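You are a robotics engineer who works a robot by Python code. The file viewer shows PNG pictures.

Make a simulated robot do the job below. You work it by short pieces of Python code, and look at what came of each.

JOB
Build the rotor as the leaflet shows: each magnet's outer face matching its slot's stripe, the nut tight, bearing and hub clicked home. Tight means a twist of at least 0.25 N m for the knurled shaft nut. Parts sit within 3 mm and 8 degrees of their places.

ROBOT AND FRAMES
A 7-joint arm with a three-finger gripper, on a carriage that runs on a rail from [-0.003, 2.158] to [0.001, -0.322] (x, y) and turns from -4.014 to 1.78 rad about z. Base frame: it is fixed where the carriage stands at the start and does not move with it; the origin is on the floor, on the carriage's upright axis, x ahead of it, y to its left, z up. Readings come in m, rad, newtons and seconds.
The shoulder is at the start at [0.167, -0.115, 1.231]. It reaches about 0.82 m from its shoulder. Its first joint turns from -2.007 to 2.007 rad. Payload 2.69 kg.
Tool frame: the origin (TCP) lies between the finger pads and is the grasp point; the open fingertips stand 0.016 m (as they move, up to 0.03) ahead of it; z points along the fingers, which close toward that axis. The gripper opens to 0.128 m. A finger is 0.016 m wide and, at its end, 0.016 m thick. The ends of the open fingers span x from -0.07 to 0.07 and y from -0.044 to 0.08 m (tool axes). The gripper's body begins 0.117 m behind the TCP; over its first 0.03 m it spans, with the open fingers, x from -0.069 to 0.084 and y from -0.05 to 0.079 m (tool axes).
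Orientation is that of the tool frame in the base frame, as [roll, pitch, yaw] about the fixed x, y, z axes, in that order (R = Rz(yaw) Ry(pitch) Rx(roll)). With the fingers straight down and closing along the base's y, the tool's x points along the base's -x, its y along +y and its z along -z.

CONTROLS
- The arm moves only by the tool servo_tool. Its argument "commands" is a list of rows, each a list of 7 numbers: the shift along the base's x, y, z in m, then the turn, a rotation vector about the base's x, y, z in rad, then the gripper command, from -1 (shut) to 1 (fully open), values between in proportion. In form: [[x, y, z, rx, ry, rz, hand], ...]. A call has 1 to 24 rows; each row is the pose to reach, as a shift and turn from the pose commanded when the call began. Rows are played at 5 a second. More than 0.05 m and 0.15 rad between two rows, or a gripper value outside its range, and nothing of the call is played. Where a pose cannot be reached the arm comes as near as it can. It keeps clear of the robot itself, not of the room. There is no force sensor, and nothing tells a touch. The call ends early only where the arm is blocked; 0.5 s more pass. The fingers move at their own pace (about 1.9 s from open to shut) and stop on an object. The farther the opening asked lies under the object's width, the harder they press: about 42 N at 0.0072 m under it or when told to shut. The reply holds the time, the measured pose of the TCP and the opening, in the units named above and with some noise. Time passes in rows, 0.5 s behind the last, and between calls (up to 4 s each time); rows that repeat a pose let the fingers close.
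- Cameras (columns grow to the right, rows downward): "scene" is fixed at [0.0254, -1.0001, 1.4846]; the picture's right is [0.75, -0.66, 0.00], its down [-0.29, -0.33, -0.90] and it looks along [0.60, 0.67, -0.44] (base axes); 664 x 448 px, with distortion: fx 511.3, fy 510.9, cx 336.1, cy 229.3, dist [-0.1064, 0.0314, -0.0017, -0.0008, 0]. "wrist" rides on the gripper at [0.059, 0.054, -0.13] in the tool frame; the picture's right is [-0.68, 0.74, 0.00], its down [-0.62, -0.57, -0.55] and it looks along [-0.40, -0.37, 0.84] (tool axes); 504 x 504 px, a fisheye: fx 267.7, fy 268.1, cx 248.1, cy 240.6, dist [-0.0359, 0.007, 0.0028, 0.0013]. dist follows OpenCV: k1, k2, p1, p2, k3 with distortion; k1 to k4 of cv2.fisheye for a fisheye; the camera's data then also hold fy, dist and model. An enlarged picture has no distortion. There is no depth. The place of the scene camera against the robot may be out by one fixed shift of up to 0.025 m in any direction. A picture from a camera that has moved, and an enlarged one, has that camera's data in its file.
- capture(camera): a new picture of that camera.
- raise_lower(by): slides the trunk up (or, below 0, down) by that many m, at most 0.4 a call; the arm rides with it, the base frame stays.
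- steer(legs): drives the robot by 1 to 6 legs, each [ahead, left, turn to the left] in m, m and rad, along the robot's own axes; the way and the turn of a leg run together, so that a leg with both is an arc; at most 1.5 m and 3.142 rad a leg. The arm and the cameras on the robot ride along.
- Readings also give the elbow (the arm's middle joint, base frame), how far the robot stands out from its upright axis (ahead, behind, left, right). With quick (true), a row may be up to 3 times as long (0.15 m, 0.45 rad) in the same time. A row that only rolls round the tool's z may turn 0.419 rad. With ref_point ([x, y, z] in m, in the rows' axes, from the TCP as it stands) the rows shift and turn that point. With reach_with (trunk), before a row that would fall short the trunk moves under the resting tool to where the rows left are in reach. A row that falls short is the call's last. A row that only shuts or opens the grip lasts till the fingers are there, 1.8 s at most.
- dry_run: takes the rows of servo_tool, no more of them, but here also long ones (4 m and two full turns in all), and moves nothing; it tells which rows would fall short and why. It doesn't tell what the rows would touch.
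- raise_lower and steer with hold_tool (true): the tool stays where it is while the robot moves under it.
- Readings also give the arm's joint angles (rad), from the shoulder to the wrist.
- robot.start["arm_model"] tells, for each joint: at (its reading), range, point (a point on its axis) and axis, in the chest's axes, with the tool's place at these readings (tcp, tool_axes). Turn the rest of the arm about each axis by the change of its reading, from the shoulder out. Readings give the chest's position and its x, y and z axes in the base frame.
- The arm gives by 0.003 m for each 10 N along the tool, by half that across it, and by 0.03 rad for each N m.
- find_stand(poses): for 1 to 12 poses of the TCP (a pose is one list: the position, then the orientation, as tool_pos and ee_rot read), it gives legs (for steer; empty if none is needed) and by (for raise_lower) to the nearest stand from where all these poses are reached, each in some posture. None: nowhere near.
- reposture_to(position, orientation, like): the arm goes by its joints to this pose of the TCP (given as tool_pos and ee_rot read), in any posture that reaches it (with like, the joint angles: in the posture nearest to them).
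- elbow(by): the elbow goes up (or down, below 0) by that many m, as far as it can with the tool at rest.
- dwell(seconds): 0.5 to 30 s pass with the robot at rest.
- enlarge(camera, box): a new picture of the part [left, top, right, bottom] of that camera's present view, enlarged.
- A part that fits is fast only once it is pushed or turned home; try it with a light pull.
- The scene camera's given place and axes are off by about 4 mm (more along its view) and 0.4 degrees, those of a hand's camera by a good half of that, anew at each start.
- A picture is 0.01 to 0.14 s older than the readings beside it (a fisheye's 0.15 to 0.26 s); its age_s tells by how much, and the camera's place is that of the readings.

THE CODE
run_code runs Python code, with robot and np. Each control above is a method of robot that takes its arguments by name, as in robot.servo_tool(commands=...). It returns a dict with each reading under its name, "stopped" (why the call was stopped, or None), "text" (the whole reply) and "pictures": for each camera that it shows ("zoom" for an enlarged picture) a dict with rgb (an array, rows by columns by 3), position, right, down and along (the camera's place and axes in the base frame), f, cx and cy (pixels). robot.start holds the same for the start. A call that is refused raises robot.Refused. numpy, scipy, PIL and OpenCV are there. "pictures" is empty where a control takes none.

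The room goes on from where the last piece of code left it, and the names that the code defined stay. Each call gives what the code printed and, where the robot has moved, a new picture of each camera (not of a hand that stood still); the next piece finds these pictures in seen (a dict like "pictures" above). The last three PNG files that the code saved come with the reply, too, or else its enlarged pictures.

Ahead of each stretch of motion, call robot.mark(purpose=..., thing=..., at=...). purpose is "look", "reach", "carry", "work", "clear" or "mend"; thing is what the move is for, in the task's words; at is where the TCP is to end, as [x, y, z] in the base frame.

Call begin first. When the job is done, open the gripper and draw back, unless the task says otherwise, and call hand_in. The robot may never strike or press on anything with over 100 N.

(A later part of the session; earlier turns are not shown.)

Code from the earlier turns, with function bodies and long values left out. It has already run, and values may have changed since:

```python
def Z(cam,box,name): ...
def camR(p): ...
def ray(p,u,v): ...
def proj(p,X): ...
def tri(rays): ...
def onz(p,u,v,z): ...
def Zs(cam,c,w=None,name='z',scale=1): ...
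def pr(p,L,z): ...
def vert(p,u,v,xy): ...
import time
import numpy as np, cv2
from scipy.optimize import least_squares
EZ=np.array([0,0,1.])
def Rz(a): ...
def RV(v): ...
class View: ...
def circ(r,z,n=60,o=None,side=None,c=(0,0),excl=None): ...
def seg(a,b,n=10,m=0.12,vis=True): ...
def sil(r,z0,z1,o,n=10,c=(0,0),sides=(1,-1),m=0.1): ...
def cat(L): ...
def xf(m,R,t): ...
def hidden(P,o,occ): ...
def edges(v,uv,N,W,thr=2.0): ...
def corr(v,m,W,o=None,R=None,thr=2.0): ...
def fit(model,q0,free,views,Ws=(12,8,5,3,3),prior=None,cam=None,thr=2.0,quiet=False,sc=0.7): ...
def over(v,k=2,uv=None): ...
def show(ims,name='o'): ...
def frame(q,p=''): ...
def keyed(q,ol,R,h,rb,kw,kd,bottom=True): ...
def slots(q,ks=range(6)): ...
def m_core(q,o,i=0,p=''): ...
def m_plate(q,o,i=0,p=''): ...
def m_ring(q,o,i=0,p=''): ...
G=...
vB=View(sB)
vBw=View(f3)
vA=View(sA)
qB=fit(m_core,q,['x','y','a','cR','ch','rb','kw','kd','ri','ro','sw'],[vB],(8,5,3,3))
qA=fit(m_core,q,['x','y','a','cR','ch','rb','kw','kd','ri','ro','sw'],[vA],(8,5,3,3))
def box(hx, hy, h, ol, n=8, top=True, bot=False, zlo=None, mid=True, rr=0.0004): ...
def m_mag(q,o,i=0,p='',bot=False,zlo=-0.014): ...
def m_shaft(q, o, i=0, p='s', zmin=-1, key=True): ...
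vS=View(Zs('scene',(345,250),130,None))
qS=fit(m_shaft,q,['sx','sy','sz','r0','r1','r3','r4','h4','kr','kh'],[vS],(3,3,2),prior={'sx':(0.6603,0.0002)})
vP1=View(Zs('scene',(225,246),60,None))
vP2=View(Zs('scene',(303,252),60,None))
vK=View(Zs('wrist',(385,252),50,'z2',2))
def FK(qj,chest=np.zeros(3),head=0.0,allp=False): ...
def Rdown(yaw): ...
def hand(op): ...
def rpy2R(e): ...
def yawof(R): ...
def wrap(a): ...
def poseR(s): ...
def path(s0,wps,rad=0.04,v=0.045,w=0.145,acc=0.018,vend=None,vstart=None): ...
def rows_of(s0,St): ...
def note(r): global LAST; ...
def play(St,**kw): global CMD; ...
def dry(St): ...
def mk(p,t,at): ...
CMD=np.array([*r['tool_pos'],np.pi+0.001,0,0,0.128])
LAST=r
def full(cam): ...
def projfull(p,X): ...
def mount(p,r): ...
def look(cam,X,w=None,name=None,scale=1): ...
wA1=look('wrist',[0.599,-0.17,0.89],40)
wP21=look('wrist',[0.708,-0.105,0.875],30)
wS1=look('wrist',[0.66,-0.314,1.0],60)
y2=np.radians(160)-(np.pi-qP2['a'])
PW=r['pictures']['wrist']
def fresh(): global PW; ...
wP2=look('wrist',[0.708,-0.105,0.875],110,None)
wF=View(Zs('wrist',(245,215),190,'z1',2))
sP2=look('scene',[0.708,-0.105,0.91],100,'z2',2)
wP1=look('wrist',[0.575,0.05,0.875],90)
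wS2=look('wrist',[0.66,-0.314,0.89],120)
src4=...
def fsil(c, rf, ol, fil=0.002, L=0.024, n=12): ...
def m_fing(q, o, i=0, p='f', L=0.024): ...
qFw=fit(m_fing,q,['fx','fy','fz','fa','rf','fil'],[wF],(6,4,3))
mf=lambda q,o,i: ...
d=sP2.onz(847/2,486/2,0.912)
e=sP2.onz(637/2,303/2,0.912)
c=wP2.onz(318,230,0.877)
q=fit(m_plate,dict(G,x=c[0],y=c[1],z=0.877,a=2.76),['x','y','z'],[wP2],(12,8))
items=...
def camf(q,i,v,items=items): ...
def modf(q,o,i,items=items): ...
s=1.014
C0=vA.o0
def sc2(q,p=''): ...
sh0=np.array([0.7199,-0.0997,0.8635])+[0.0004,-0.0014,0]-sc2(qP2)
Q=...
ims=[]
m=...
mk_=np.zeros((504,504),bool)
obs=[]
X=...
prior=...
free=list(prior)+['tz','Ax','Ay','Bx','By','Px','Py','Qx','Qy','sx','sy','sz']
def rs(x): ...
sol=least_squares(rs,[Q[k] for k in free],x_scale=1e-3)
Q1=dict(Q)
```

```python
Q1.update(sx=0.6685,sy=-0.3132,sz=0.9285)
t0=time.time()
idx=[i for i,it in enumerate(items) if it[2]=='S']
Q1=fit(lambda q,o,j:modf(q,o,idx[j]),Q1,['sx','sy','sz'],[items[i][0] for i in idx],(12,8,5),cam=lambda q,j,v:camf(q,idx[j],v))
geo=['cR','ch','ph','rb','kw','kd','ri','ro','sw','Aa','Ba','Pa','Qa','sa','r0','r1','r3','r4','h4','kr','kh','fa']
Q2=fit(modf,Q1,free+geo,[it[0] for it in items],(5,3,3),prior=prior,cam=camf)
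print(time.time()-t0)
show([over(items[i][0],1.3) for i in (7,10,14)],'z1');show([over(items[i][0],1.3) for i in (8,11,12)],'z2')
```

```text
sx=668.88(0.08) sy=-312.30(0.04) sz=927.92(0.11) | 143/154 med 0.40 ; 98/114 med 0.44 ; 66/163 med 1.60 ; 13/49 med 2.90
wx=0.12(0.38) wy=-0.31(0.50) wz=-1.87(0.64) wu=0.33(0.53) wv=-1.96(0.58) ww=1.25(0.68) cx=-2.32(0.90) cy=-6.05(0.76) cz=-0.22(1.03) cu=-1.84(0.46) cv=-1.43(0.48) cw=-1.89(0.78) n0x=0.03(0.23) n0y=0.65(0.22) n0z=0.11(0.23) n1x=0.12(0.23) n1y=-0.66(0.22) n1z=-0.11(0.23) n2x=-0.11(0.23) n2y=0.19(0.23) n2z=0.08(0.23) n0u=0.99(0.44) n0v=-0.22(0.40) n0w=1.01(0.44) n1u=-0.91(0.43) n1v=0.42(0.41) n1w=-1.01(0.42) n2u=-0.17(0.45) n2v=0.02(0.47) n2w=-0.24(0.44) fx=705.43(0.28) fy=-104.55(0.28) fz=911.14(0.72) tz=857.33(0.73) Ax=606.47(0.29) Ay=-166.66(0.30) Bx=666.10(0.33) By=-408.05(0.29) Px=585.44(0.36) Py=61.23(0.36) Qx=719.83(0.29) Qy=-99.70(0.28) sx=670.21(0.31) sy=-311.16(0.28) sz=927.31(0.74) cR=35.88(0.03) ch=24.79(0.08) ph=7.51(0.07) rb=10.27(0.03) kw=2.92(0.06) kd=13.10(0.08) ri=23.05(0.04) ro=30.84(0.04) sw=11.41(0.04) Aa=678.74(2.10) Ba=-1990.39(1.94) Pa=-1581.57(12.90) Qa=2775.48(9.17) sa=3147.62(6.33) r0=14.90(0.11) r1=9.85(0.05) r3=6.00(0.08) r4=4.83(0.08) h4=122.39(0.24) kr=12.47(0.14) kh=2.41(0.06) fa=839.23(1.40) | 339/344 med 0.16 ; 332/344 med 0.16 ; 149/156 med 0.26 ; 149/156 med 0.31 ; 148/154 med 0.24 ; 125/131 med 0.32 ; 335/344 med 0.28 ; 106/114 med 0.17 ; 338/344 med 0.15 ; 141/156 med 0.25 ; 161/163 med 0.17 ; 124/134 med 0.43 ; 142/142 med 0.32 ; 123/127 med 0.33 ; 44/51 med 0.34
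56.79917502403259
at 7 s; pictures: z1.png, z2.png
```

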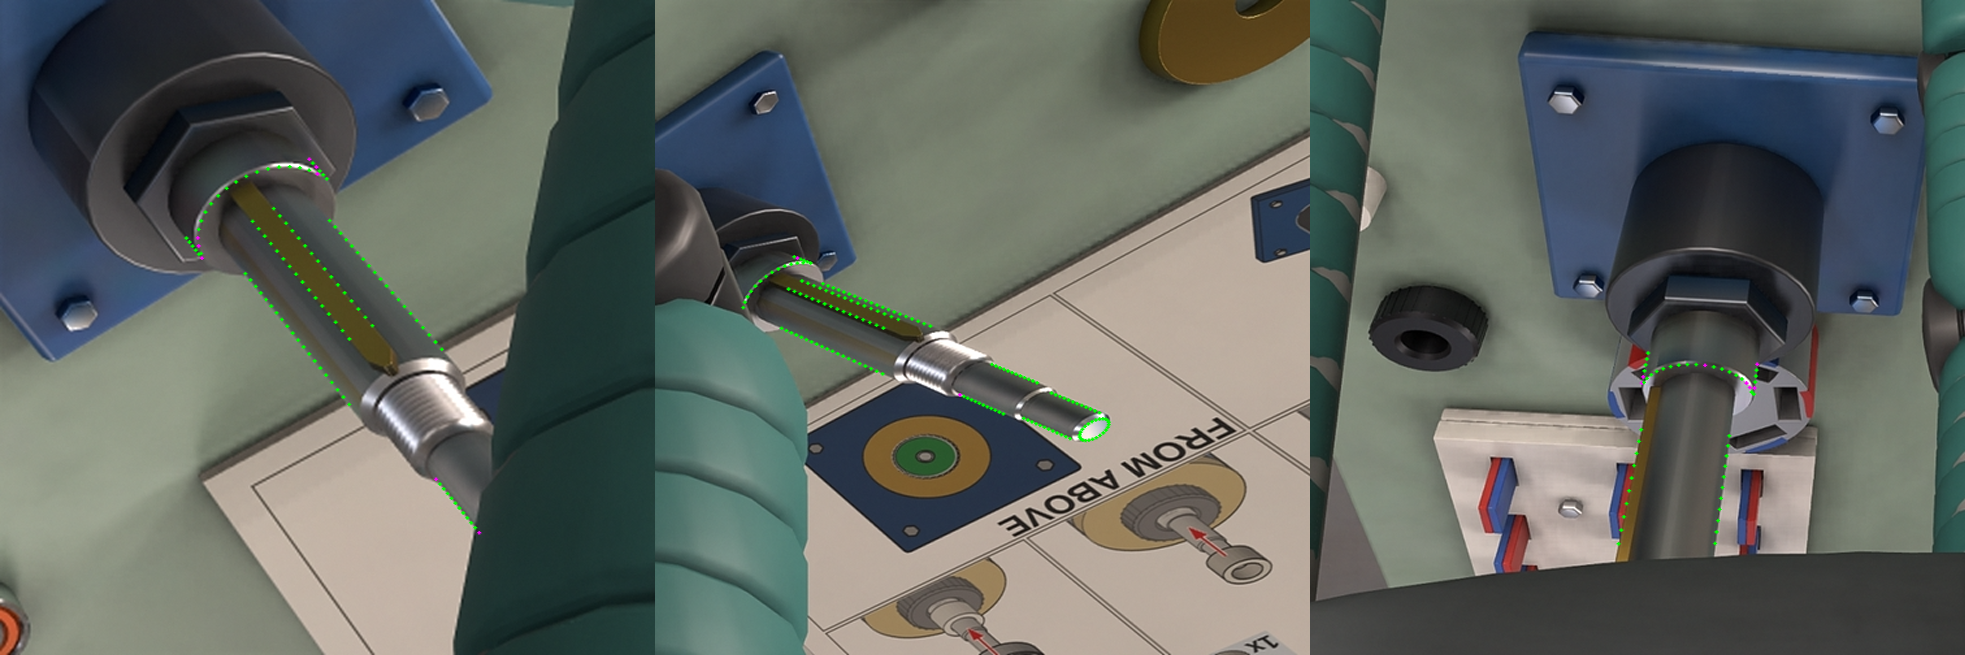

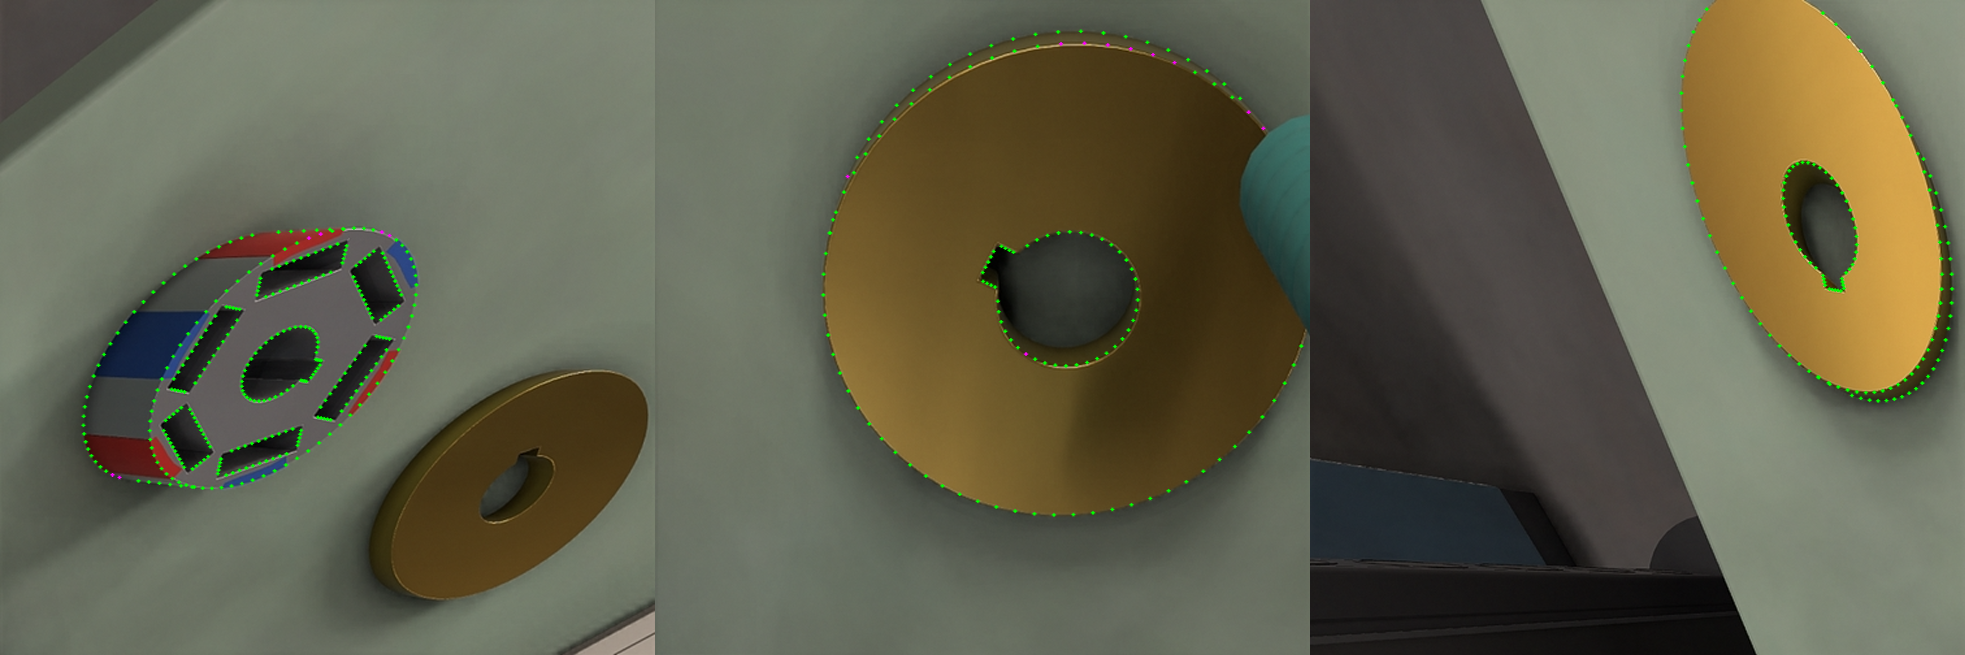

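```python
K=dict(Q2);K.update(cR=0.0359,pR=0.0359,prb=K['rb'],pkw=K['kw'],pkd=K['kd'],mt=0.0035,mw=0.011,mh=0.024)
def cal(v):
    if v.cam=='scene': v.o=v.o0+[K['cx'],K['cy'],K['cz']];v.R=RV([K['cu'],K['cv'],K['cw']])@v.R0
    else: v.o=v.o0+v.R0@[K['wx'],K['wy'],K['wz']];v.R=v.R0@RV([K['wu'],K['wv'],K['ww']])
    return v
_look=look
def look(cam,X,w=None,name=None,scale=1): return cal(_look(cam,X,w,name,scale))
def S(dx=0,dy=0,dz=0,dyaw=0,op=None,base=None):
    s=(CMD if base is None else base).copy();s[:3]+=[dx,dy,dz];s[3]+=dyaw
    if op is not None: s[6]=op
    return s
OFF=CMD[:2]-[K['fx'],K['fy']];print(OFF)
g=S(0.0144,0.0048,-0.0506,op=0.082)
St=path(CMD,[S(0.0144,0.0048,-0.025),g],rad=0.015,vend=(0.008,0.008))
print(St,dry(St))
mk('reach','end plate',g)
play(np.vstack([St,S(base=g,op=0.066),S(base=g,op=0.066)]))
fresh()
w=look('wrist',[0.7198,-0.0997,0.865],190,'z1',2);s=look('scene',[0.7198,-0.0997,0.875],70,'z2',2)
```

```text
[ 0.0026 -0.0004]
[[ 0.7126 -0.1035  0.9319  2.4127  0.      0.      0.086 ]
 [ 0.7216 -0.1005  0.9095  2.4127  0.      0.      0.0849]
 [ 0.7224 -0.1002  0.8958  2.4127  0.      0.      0.083 ]
 [ 0.7224 -0.1002  0.8894  2.4127  0.      0.      0.082 ]] every row is in reach
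t 9.1 stop=None pos [ 0.7243 -0.1005  0.8906] err mm [ 1.9 -0.3  1.2] mrad [-1.  1. -2.] open 0.0711 q [-0.183, 0.033, 1.492, 0.522, -0.374, 1.332, 0.508] chest z 1.251
at 9 s; pictures: scene, wrist, z1.png, z2.png
```

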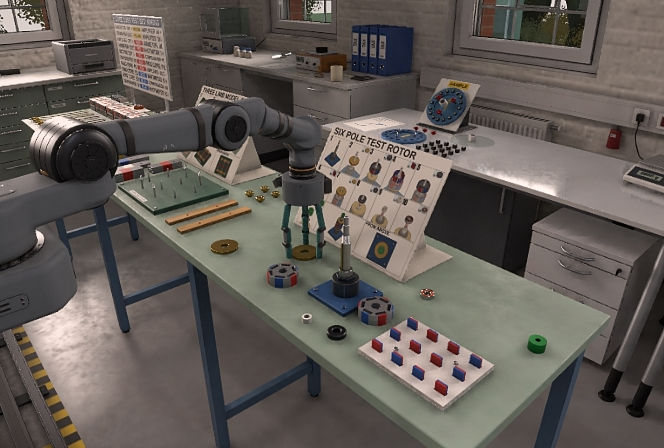

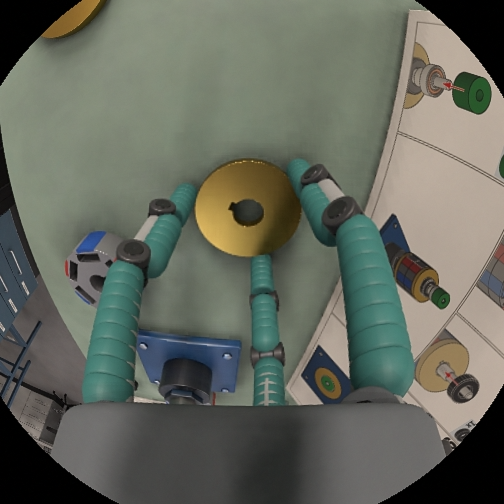

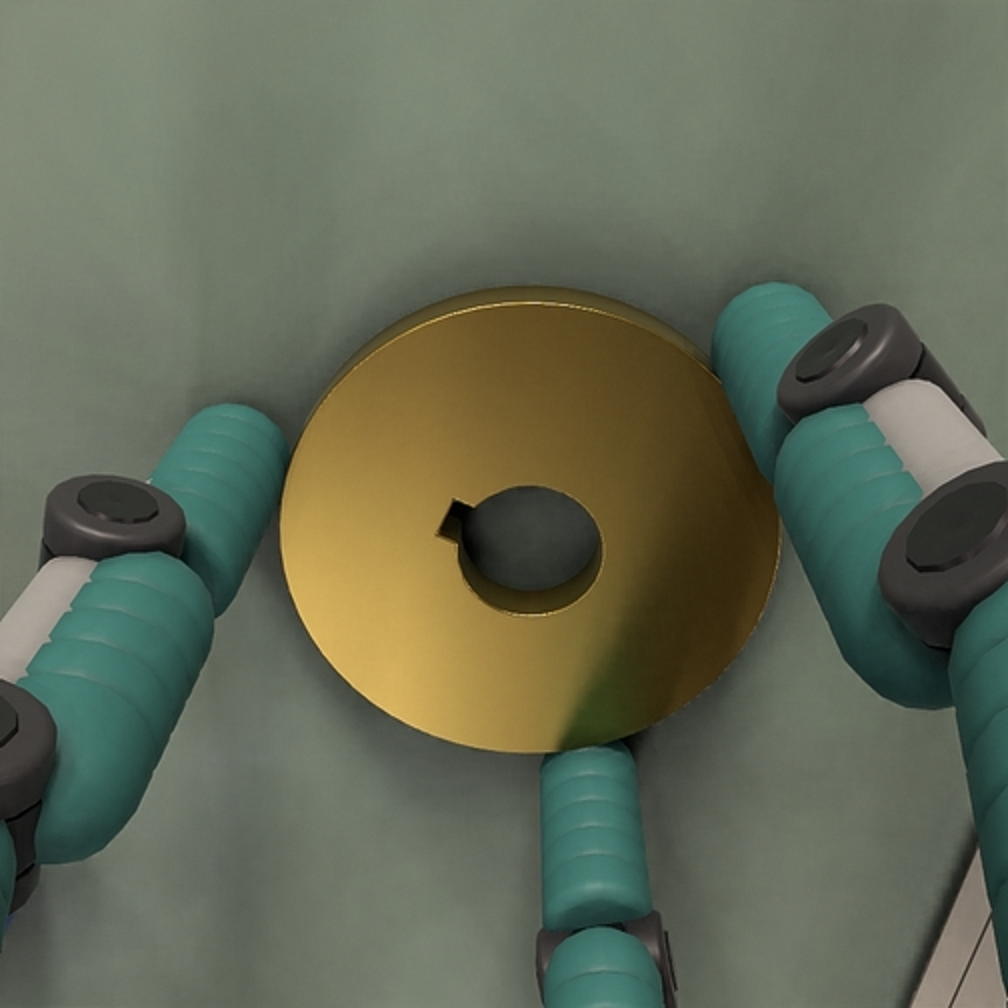

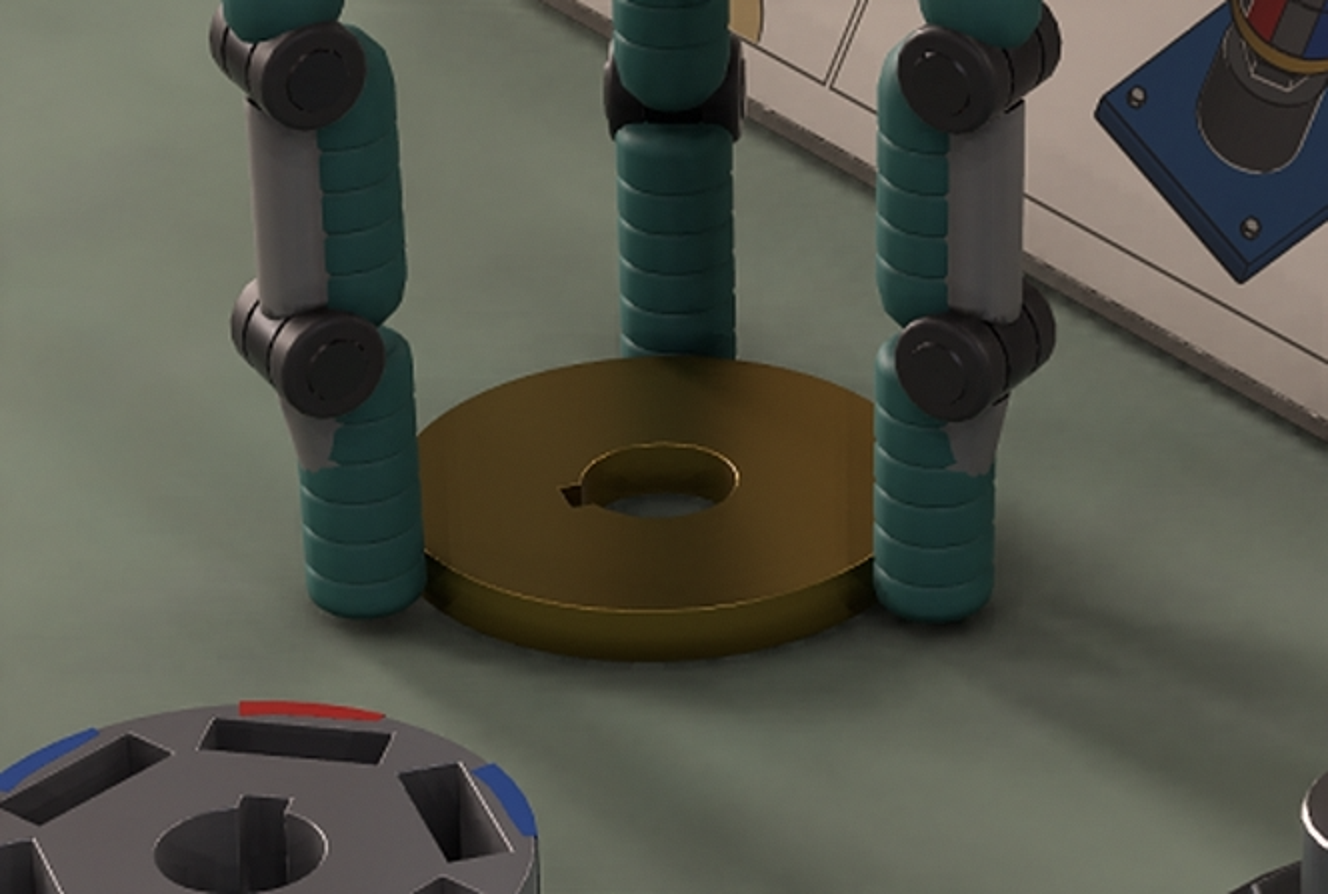

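```python
def fingocc(q,L=0.08,rr=0.0095):
    R,t=frame(q,'f');return [(*(t+R@[q['fr']*np.cos(a),q['fr']*np.sin(a),0])[:2],rr,t[2],t[2]+L) for a in(0,2.094,4.189)]
def tipd(op): return 0.0304-(0.06-np.sqrt(0.06**2-(op/2+0.008-0.0335)**2))
def qfing(op=None):
    op=op or LAST['opening'];P=np.array(LAST['tool_pos'])
    return dict(fx=P[0],fy=P[1],fz=P[2]-tipd(op),fa=CMD[3]-np.pi/2,fr=op/2+0.008,rf=0.0079,fil=0.002)
def both(mods,q,free,Ws=(8,5,3,3),prior=None,**k):
    # mods: [(view,model,teal)], one wrist pose nudge shared by the wrist views
    vs=[]
    for v,m,t in mods:
        u=View.__new__(View);u.__dict__.update(v.__dict__);u.teal=t;u._g=v.g;u._m=v.mask;vs.append(u)
    q=fit(lambda q,o,i:mods[i][1](q,o,i),q,free,vs,Ws,prior=prior,**k);q['_v']=vs;return q
mf=lambda q,o,i:m_fing(q,o,i,L=0.016)
q=dict(K,**qfing(),x=0.7235,y=-0.1,z=0.865,a=2.775)
q=both([(w,m_fing,False),(s,mf,False),(w,m_plate,True),(s,m_plate,True)],q,['x','y','z','a','fx','fy','fz','fr'],(12,8,5,3))
show([over(q['_v'][0],1.5),over(q['_v'][2],1.5)],'z1');print(w.o0,LAST['tool_pos'],mount(PW,LAST)[0])
qg=q
```

```text
x=722.72(0.08) y=-101.26(0.06) z=864.68(0.06) a=2786.44(14.80) fx=722.58(0.06) fy=-101.56(0.08) fz=859.47(0.12) fr=43.47(0.05) | 98/127 med 0.68 ; 98/131 med 0.52 ; 109/123 med 0.68 ; 108/110 med 0.30
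[ 0.7151 -0.0212  1.0205] [0.7243, -0.1005, 0.8906] [ 0.0598  0.0527 -0.13  ]
at 9 s; pictures: z1.png
```

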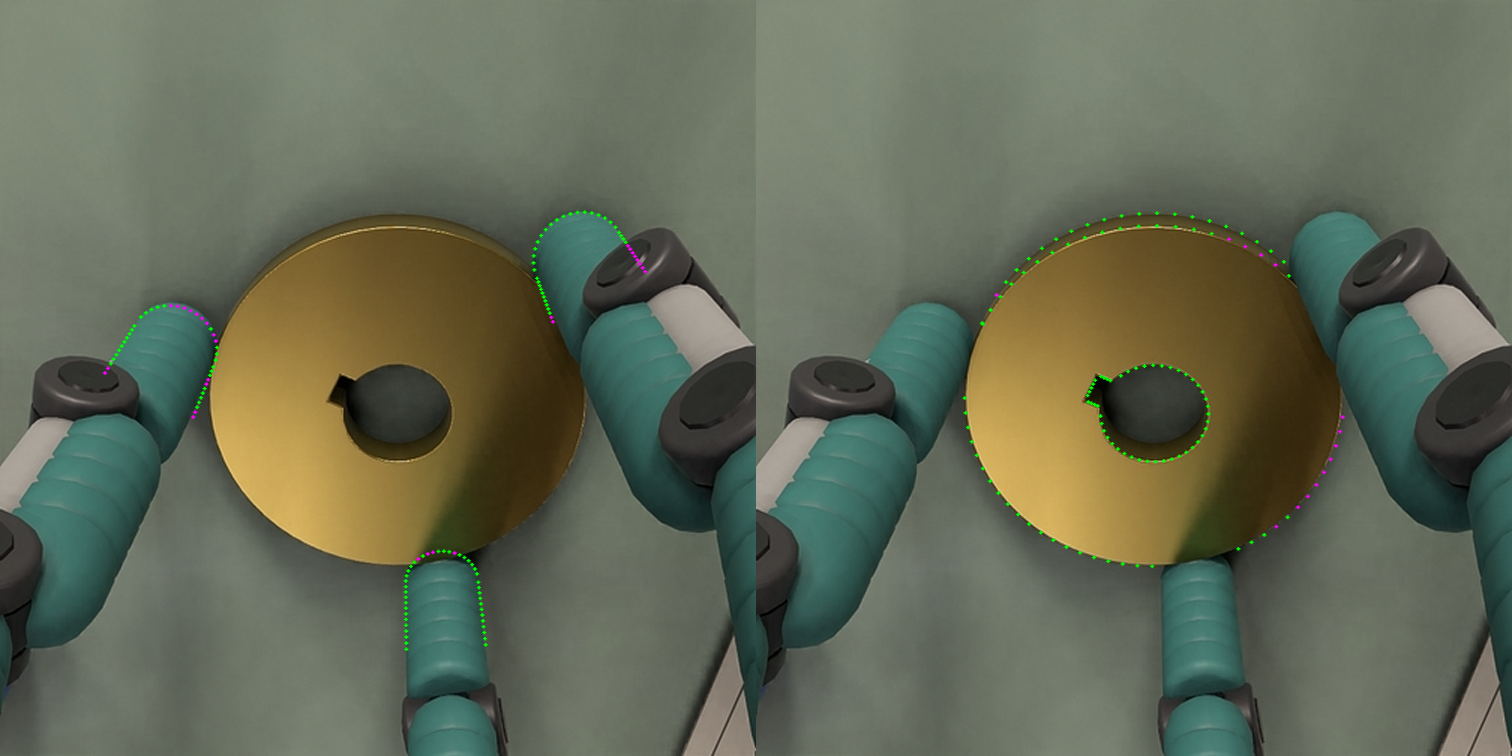

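```python
src5=r'''
def path(s0,wps,rad=0.04,v=0.045,w=0.145,acc=0.018,vend=None,vstart=None,lat=0.012):
    W=[np.array(s0,float)]+[np.array(a,float) for a in wps];P=[W[0]]
    def ln(a,b): return max(np.linalg.norm(a[:3]-b[:3]),np.linalg.norm(a[3:6]-b[3:6])*0.02,1e-6)
    rads=rad if isinstance(rad,(list,tuple)) else [rad]*len(W)
    for i in range(1,len(W)-1):
        a,b,c=W[i-1:i+2];ra=min(rads[i-1]/ln(a,b),0.5 if i>1 else 0.9);rc=min(rads[i-1]/ln(b,c),0.5 if i<len(W)-2 else 0.9)
        p0=b+(a-b)*ra;p2=b+(c-b)*rc;l=P[-1]
        if np.abs(p0-l).max()>1e-7:
            for t in np.linspace(0,1,100)[1:]: P.append(l+(p0-l)*t)
        for t in np.linspace(0,1,60)[1:]: P.append((1-t)**2*p0+2*t*(1-t)*b+t*t*p2)
    l=P[-1]
    for t in np.linspace(0,1,200)[1:]: P.append(l+(W[-1]-l)*t)
    P=np.array(P);d=np.diff(P,axis=0);dl=np.linalg.norm(d[:,:3],axis=1)+1e-12
    ds=np.maximum.reduce([dl,np.linalg.norm(d[:,3:6],axis=1)*v/w,np.abs(d[:,6])*v/0.014])+1e-9
    Sx=np.concatenate([[0],np.cumsum(ds)]);gm=(Sx[1:]+Sx[:-1])/2;u=d[:,:3]/dl[:,None]
    kap=np.concatenate([[0],np.linalg.norm(np.diff(u,axis=0),axis=1)/dl[1:]])*(dl>1e-7)
    vv=np.minimum(v,np.sqrt(lat/(kap+1e-6))*ds/dl)
    if vend: vv=np.where(Sx[-1]-gm<vend[1],np.minimum(vv,vend[0]),vv)
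    if vstart: vv=np.where(gm<vstart[1],np.minimum(vv,vstart[0]),vv)
    vv=np.minimum(vv,np.sqrt(2*acc*np.minimum(gm,Sx[-1]-gm)))
    for i in range(1,len(vv)): vv[i]=min(vv[i],np.sqrt(vv[i-1]**2+2*acc*ds[i]))
    for i in range(len(vv)-2,-1,-1): vv[i]=min(vv[i],np.sqrt(vv[i+1]**2+2*acc*ds[i]))
    T=np.concatenate([[0],np.cumsum(ds/vv)]);n=max(1,int(np.ceil(T[-1])))
    s=np.interp(np.arange(1,n+1)*T[-1]/n,T,Sx)
    return np.stack([np.interp(s,Sx,P[:,j]) for j in range(7)],1)
'''
open('mv.py','a').write(src5);exec(src5)
SX,SY=K['sx'],K['sy'];ya=CMD[3]+0.365
T=lambda x,y,z,yaw,op,tx=0,ty=0:np.array([x,y,z,yaw,tx,ty,op],float)
g=T(SX+0.001,SY+0.0005,1.055,ya,0.066)
St=path(CMD,[S(-0.003,0,0.07),T(0.69,-0.21,1.13,ya-0.06,0.066),T(g[0],g[1],1.13,ya,0.066),g],rad=[0.04,0.06,0.025],vend=(0.012,0.04))
print(St,dry(St))
mk('carry','end plate',[SX,SY,0.961])
play(St);fresh()
w=look('wrist',CMD[:3]-[0,0,0.025],130,'z1',2);s=look('scene',CMD[:3]-[0,0,0.04],70,'z2',2)
```

```text
[[ 0.722  -0.1002  0.899   2.4127  0.      0.      0.066 ]
 [ 0.7208 -0.1003  0.9258  2.4131  0.      0.      0.066 ]
 [ 0.7178 -0.1073  0.9633  2.4325  0.      0.      0.066 ]
 [ 0.7127 -0.1253  0.9984  2.4825  0.      0.      0.066 ]
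 [ 0.7064 -0.1489  1.035   2.5479  0.      0.      0.066 ]
 [ 0.7001 -0.1725  1.0717  2.6134  0.      0.      0.066 ]
 [ 0.6938 -0.1969  1.1037  2.6729  0.      0.      0.066 ]
 [ 0.6878 -0.2238  1.1224  2.7152  0.      0.      0.066 ]
 [ 0.682  -0.2528  1.1297  2.7428  0.      0.      0.066 ]
 [ 0.6776 -0.2765  1.13    2.7573  0.      0.      0.066 ]
 [ 0.6735 -0.2982  1.1279  2.7703  0.      0.      0.066 ]
 [ 0.6716 -0.3084  1.1179  2.7763  0.      0.      0.066 ]
 [ 0.6712 -0.3107  1.0994  2.7777  0.      0.      0.066 ]
 [ 0.6712 -0.3107  1.0868  2.7777  0.      0.      0.066 ]
 [ 0.6712 -0.3107  1.0751  2.7777  0.      0.      0.066 ]
 [ 0.6712 -0.3107  1.0633  2.7777  0.      0.      0.066 ]
 [ 0.6712 -0.3107  1.055   2.7777  0.      0.      0.066 ]] every row is in reach
t 12.9 stop=None pos [ 0.6713 -0.3107  1.0565] err mm [ 0.1 -0.   1.5] mrad [ 3.  2. -5.] open 0.0711 q [0.073, 0.127, 0.862, 1.183, -0.36, 1.295, -0.192] chest z 1.251
at 13 s; pictures: scene, wrist, z1.png, z2.png
```

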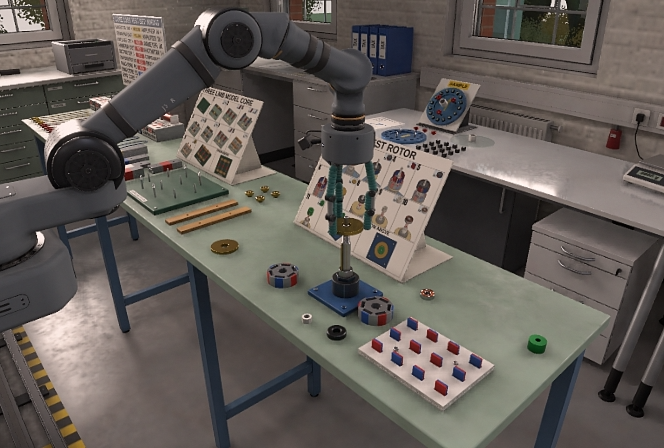

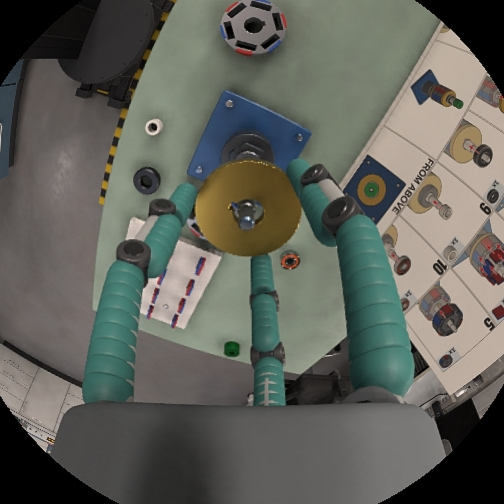

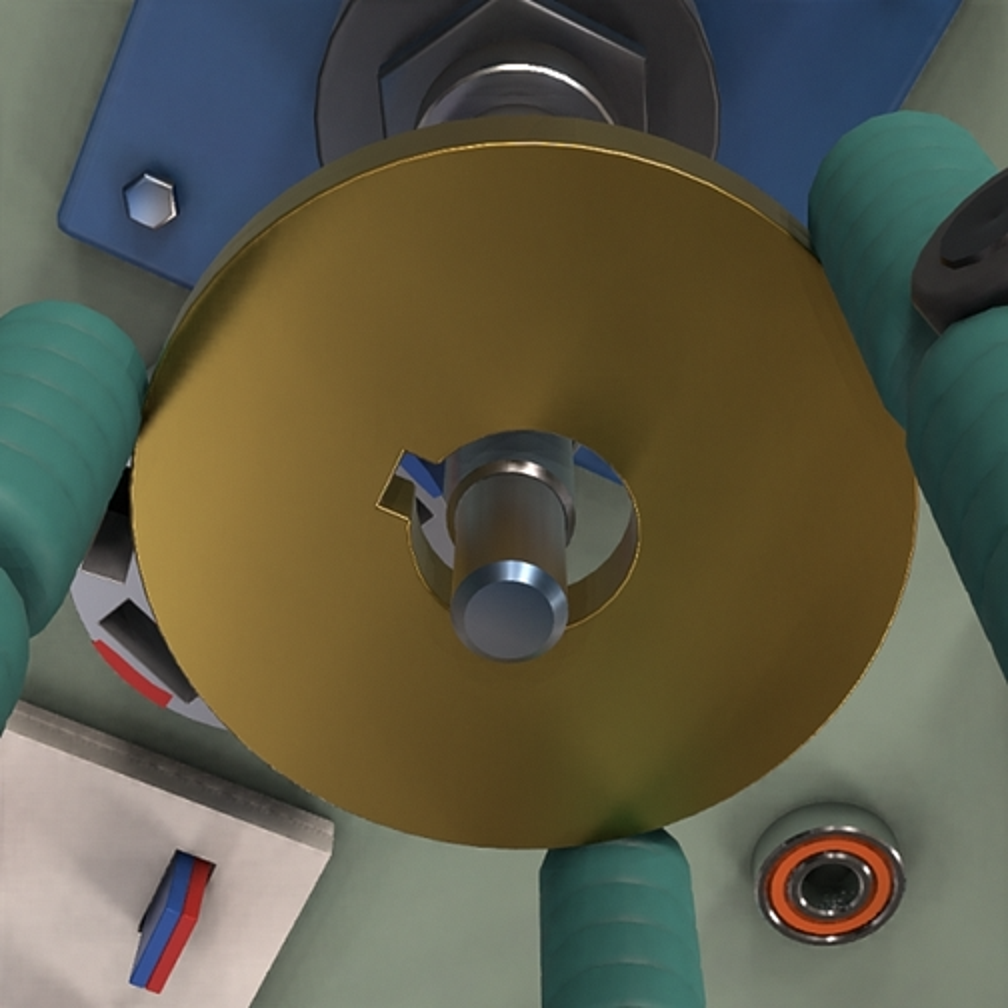

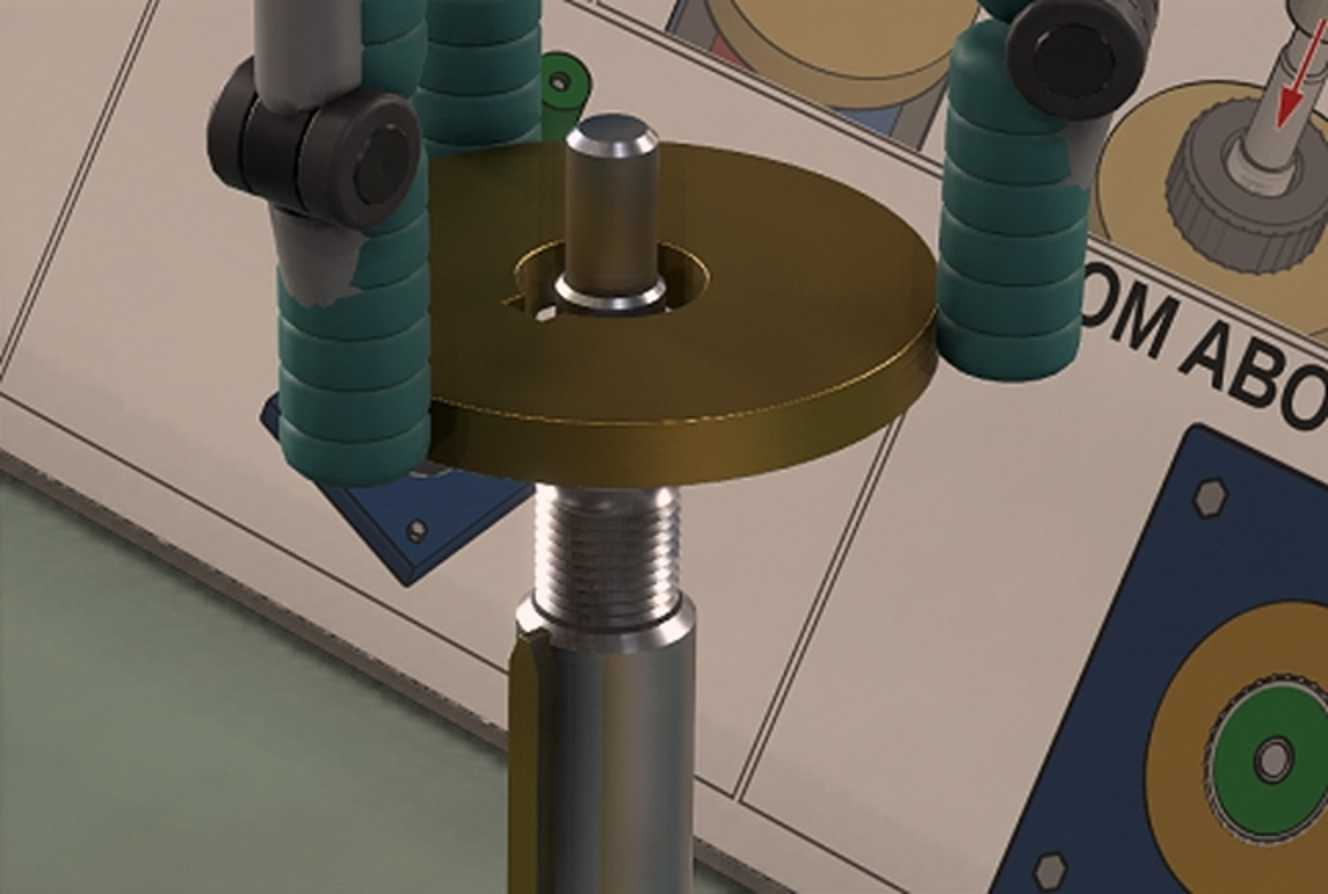

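```python
NU=['nx','ny','nz','nu','nv','nw'];NP={**{k:(0,0.001) for k in NU[:3]},**{k:(0,0.0015) for k in NU[3:]}}
def camn(q,i,v):
    if v.cam=='scene': return v.o,v.R
    return v.o+[q['nx'],q['ny'],q['nz']],RV([q['nu'],q['nv'],q['nw']])@v.R
def Q0(**k): return {**K,**{n:0. for n in NU},**qfing(),**k}
def occl(m,occf):
    def f(q,o,i):
        P,Tt,vis=m(q,o,i);return P,Tt,vis&~hidden(P,o,occf(q))
    return f
def shocc(q): return [(q['sx'],q['sy'],r,q['sz']+a,q['sz']+b) for r,a,b in((0.0105,0,0.064),(0.0085,0.064,0.08),(0.0065,0.08,0.102),(0.0055,0.102,0.1225))]
def mA(q,o,i): return m_core(dict(q,Az=q['tz']+q['ch']),o,i,'A')
def mB(q,o,i): return m_core(dict(q,Bz=q['tz']+q['ch']),o,i,'B')
def m_top(q,o,i):
    R,t=frame(q,'s');ol=R.T@(o-t)
    return xf(cat([sil(q['r4'],q['h3']+0.003,q['h4']-0.001,ol,14),circ(q['r4']-q['c4'],q['h4'],30),circ(q['r4'],q['h4']-q['c4'],30,ol,'far')]),R,t)
wA=look('wrist',[K['Ax'],K['Ay'],0.88],90)
keep3=dict(spacer=look('wrist',[0.548,-0.329,0.87],50),nut=look('wrist',[0.563,-0.403,0.87],50),bearing=look('wrist',[0.803,-0.431,0.865],50),hub=look('wrist',[0.822,-0.688,0.87],50),tray=look('wrist',[0.63,-0.56,0.88],120))
mP=occl(m_plate,shocc)
q=Q0(x=0.6712,y=-0.3107,z=1.030,a=3.145,tx=0,ty=0)
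q=both([(w,m_top,True),(wA,mA,True)],q,NU,(12,8,5),prior=NP,cam=camn)
q=both([(w,mP,True),(s,mP,True)],q,['x','y','z'],(12,8,5),cam=camn)
q=both([(w,m_top,True),(wA,mA,True),(w,mP,True),(s,mP,True),(s,m_top,True)],q,NU+['x','y','z','a','tx','ty'],(5,3,3),prior=NP,cam=camn)
print('plate - shaft mm',(q['x']-SX)*1e3,(q['y']-SY)*1e3,'true-CMD',(np.array([q['x'],q['y']])-CMD[:2])*1e3)
show([over(q['_v'][0],1.5),over(q['_v'][2],1.5)],'z1');show(over(q['_v'][3]),'z2')
for v in keep3.values(): v.o,v.R=camn(q,0,v)
show([v.rgb for v in keep3.values()][:4],'z3');q3=q
```

```text
nx=-1.10(0.14) ny=-0.60(0.18) nz=2.97(0.14) nu=0.38(0.63) nv=1.80(0.54) nw=0.66(0.52) | 57/72 med 0.67 ; 322/332 med 0.29
x=671.62(0.05) y=-311.51(0.04) z=1031.79(0.06) | 97/119 med 0.55 ; 40/112 med 2.00
nx=-1.47(0.14) ny=-0.14(0.16) nz=1.81(0.15) nu=-0.13(0.52) nv=1.07(0.53) nw=0.20(0.53) x=671.30(0.07) y=-310.84(0.09) z=1031.33(0.07) a=3152.40(9.53) tx=0.23(2.95) ty=4.09(2.99) | 25/72 med 1.73 ; 308/332 med 0.30 ; 115/117 med 0.32 ; 86/115 med 0.57 ; 63/72 med 0.69
plate - shaft mm 1.0873270038012084 0.3240019668214744 true-CMD [ 0.0873 -0.176 ]
at 13 s; pictures: z1.png, z2.png
```

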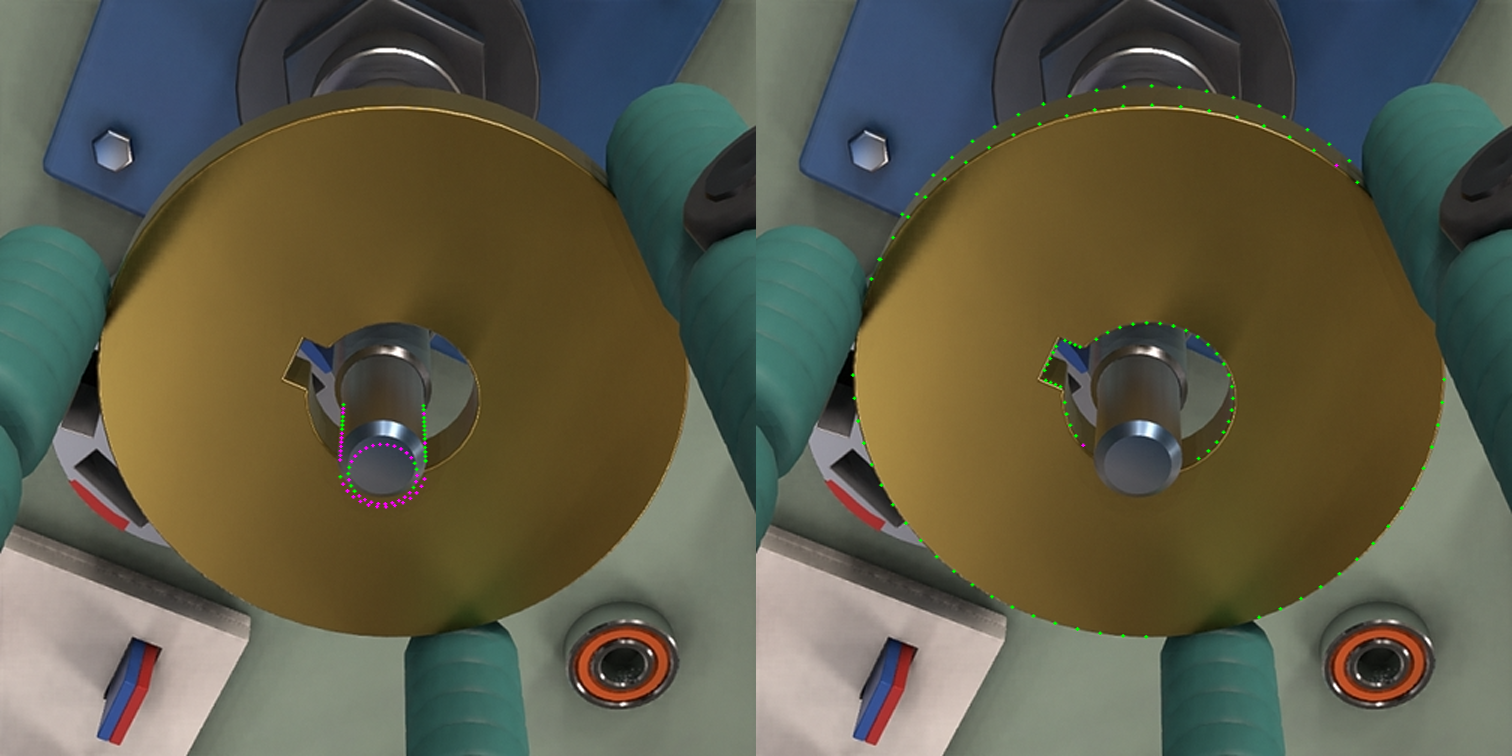

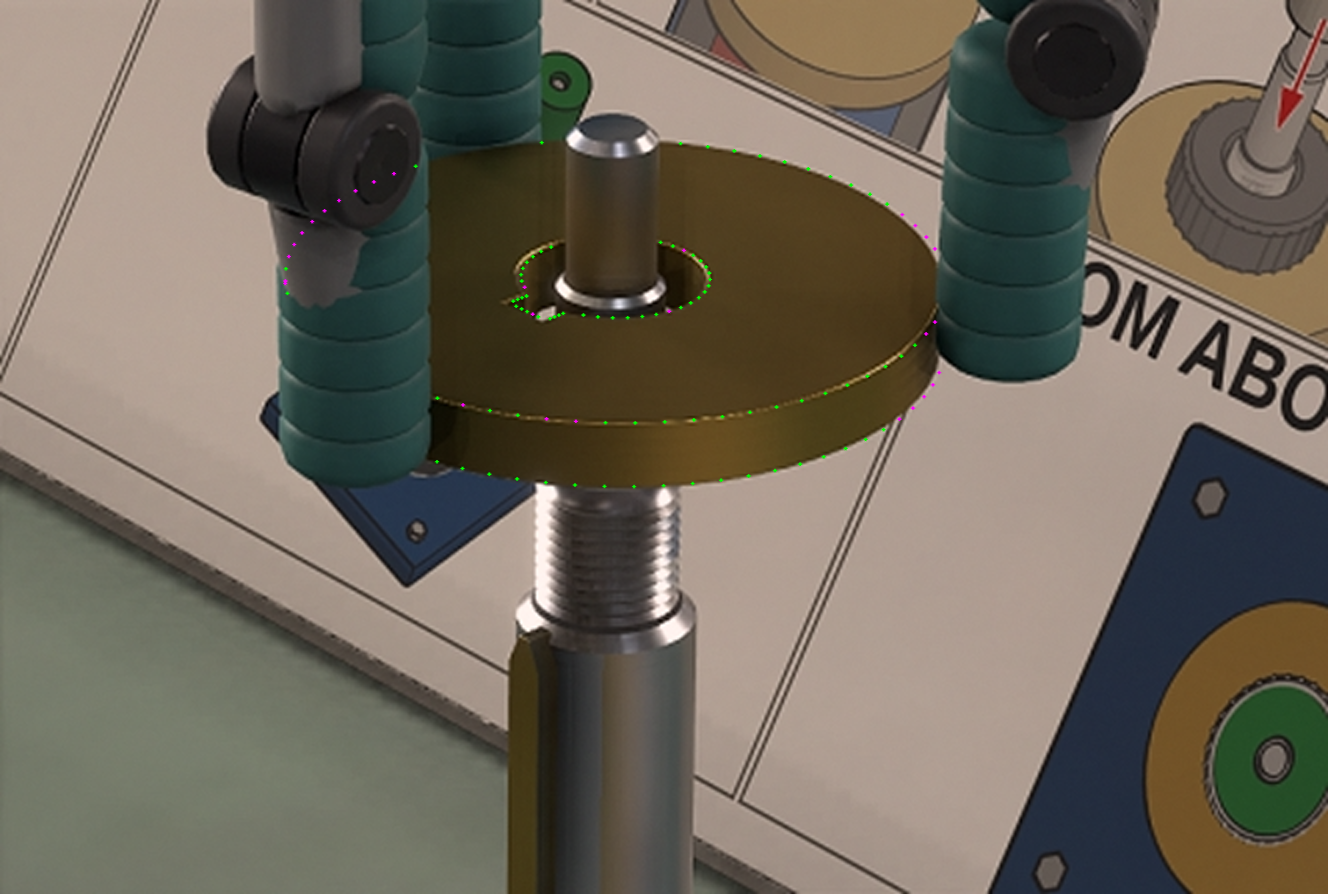

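```python
def m_top(q,o,i):
    R,t=frame(q,'s');ol=R.T@(o-t)
    return xf(cat([sil(q['r4'],q['h3']+0.003,q['h4']-0.001,ol,14),circ(q['r4']-q['c4'],q['h4'],30),circ(q['r4'],q['h4']-q['c4z'],30,ol,'near'),circ(q['r4'],q['h4']-q['c4z'],30,ol,'far')[:2]+(circ(1,0,30,ol,'far')[2]&(ol[2]-q['h4']>1.2*np.linalg.norm(ol[:2])),)]),R,t)
K['c4z']=0.001
q=dict(q3,c4z=0.001);o,R=camn(q,0,w);d=R@np.array([(511/2-w.cx)/w.f,(617/2-w.cy)/w.f,1]);X=o+d*(K['sz']+K['h4']-o[2])/d[2];print(X[:2]-[SX,SY])
q['nx']-=X[0]-SX;q['ny']-=X[1]-SY;q['x']-=X[0]-SX;q['y']-=X[1]-SY
mP=occl(m_plate,lambda q:shocc(q)+fingocc(dict(q,fx=q['x'],fy=q['y']),rr=0.011))
q=both([(w,m_top,True),(wA,mA,True),(w,mP,True),(s,mP,True),(s,m_top,True)],q,NU+['x','y','z','a','tx','ty','r4','c4','c4z','h4','pR'],(6,4,3,3),prior=NP,cam=camn)
print('plate - shaft mm',(q['x']-SX)*1e3,(q['y']-SY)*1e3,'true-CMD',(np.array([q['x'],q['y']])-CMD[:2])*1e3)
show([over(q['_v'][0],1.5),over(q['_v'][3],1.5)],'z1')
for v in keep3.values(): cal(v);v.o,v.R=camn(q,0,v)
show([v.rgb for v in keep3.values()][:4],'z3');q3=q
```

```text
[-0.0005  0.0013]
nx=-1.11(0.13) ny=-0.61(0.18) nz=2.87(0.14) nu=0.47(0.63) nv=1.73(0.53) nw=0.64(0.52) x=671.62(0.07) y=-311.44(0.07) z=1031.82(0.10) a=3156.17(10.14) tx=0.08(3.68) ty=-3.84(4.21) r4=4.98(0.03) c4=1.23(0.06) c4z=1.27(0.12) h4=122.21(0.08) pR=35.95(0.06) | 92/102 med 0.22 ; 323/332 med 0.28 ; 95/108 med 0.26 ; 51/91 med 0.99 ; 70/72 med 0.31
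plate - shaft mm 1.4106320133006056 -0.2737311338831816 true-CMD [ 0.4106 -0.7737]
at 13 s; pictures: z1.png
```

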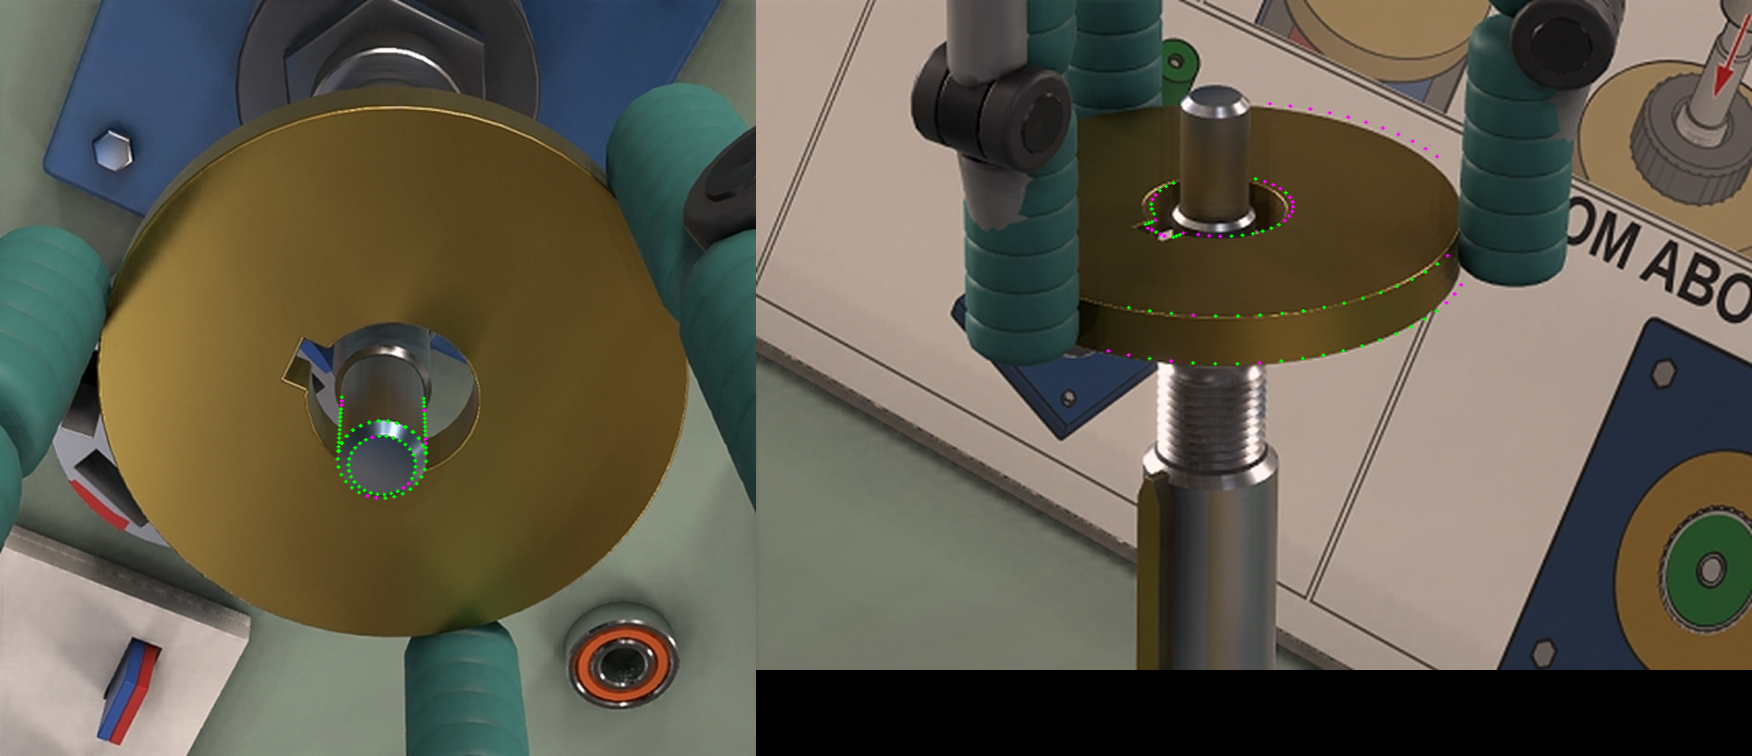

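```python
print(w.o0,mount(PW,LAST)[0])
K.update(r4=0.00498,c4=0.00122,c4z=0.00122)
q=dict(q3,x=SX+0.001,y=SY+0.0008,tx=0,ty=0,r4=0.00498,c4=0.00122,c4z=0.00122,h4=K['h4'])
q=both([(s,mP,True)],q,['z'],(10,6,4),cam=camn)
qa=both([(s,mP,True)],q,['x','y','z','tx','ty'],(4,3,3),cam=camn,prior={'z':(q['z'],0.0002)})
NP2={**{k:(0,0.003) for k in NU[:3]},**{k:(0,0.003) for k in NU[3:]}}
q=both([(w,m_top,True),(w,mP,True)],q,NU[:3],(12,8,5),prior=NP2,cam=camn)
q=both([(w,m_top,True),(w,mP,True),(s,mP,True),(s,m_top,True)],q,NU+['x','y','z','a','tx','ty','pR'],(4,3,3),prior=NP,cam=camn)
print('plate - shaft mm',(q['x']-SX)*1e3,(q['y']-SY)*1e3)
q=both([(w,m_top,True),(w,mP,True),(s,mP,True),(s,m_top,True),(wA,mA,True)],q,NU+['x','y','z','a','tx','ty','pR','Ax','Ay','tz'],(8,5,3,3),prior=NP,cam=camn)
print('plate - shaft mm',(q['x']-SX)*1e3,(q['y']-SY)*1e3,K['Ax'],K['Ay'],K['tz'])
show([over(q['_v'][1],1.5),over(q['_v'][2],1.5)],'z1');show(over(q['_v'][4],1.5),'z2')
```

```text
[ 0.6373 -0.2388  1.1867] [ 0.058   0.0552 -0.1299]
z=1031.10(0.05) | 87/93 med 0.45
x=671.10(0.18) y=-310.26(0.19) z=1031.10(0.10) tx=2.72(4.09) ty=2.61(2.97) | 89/93 med 0.32
nx=-1.55(0.04) ny=0.39(0.08) nz=1.91(0.18) | 46/102 med 0.82 ; 98/108 med 0.34
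nx=-1.33(0.15) ny=-0.22(0.21) nz=0.08(0.36) nu=-0.08(0.72) nv=0.38(0.72) nw=-0.23(0.74) x=671.28(0.07) y=-310.31(0.08) z=1031.06(0.06) a=3150.30(9.28) tx=6.98(3.04) ty=0.89(2.75) pR=35.64(0.08) | 48/102 med 0.46 ; 101/108 med 0.21 ; 89/95 med 0.41 ; 70/72 med 0.55
plate - shaft mm 1.0623063442189995 0.8500902353126838
nx=-1.33(0.15) ny=-0.22(0.21) nz=0.07(0.37) nu=-0.11(0.72) nv=0.36(0.72) nw=-0.25(0.69) x=671.27(0.07) y=-310.32(0.08) z=1031.06(0.06) a=3150.09(9.28) tx=6.89(3.05) ty=0.89(2.74) pR=35.64(0.08) Ax=606.77(0.19) Ay=-166.44(0.24) tz=854.51(0.50) | 48/102 med 0.46 ; 101/108 med 0.22 ; 89/95 med 0.41 ; 70/72 med 0.55 ; 323/332 med 0.29
plate - shaft mm 1.060001215361872 0.8430513266114437 0.606466016091478 -0.16666039647166223 0.8573333968621631
at 13 s; pictures: z1.png, z2.png
```

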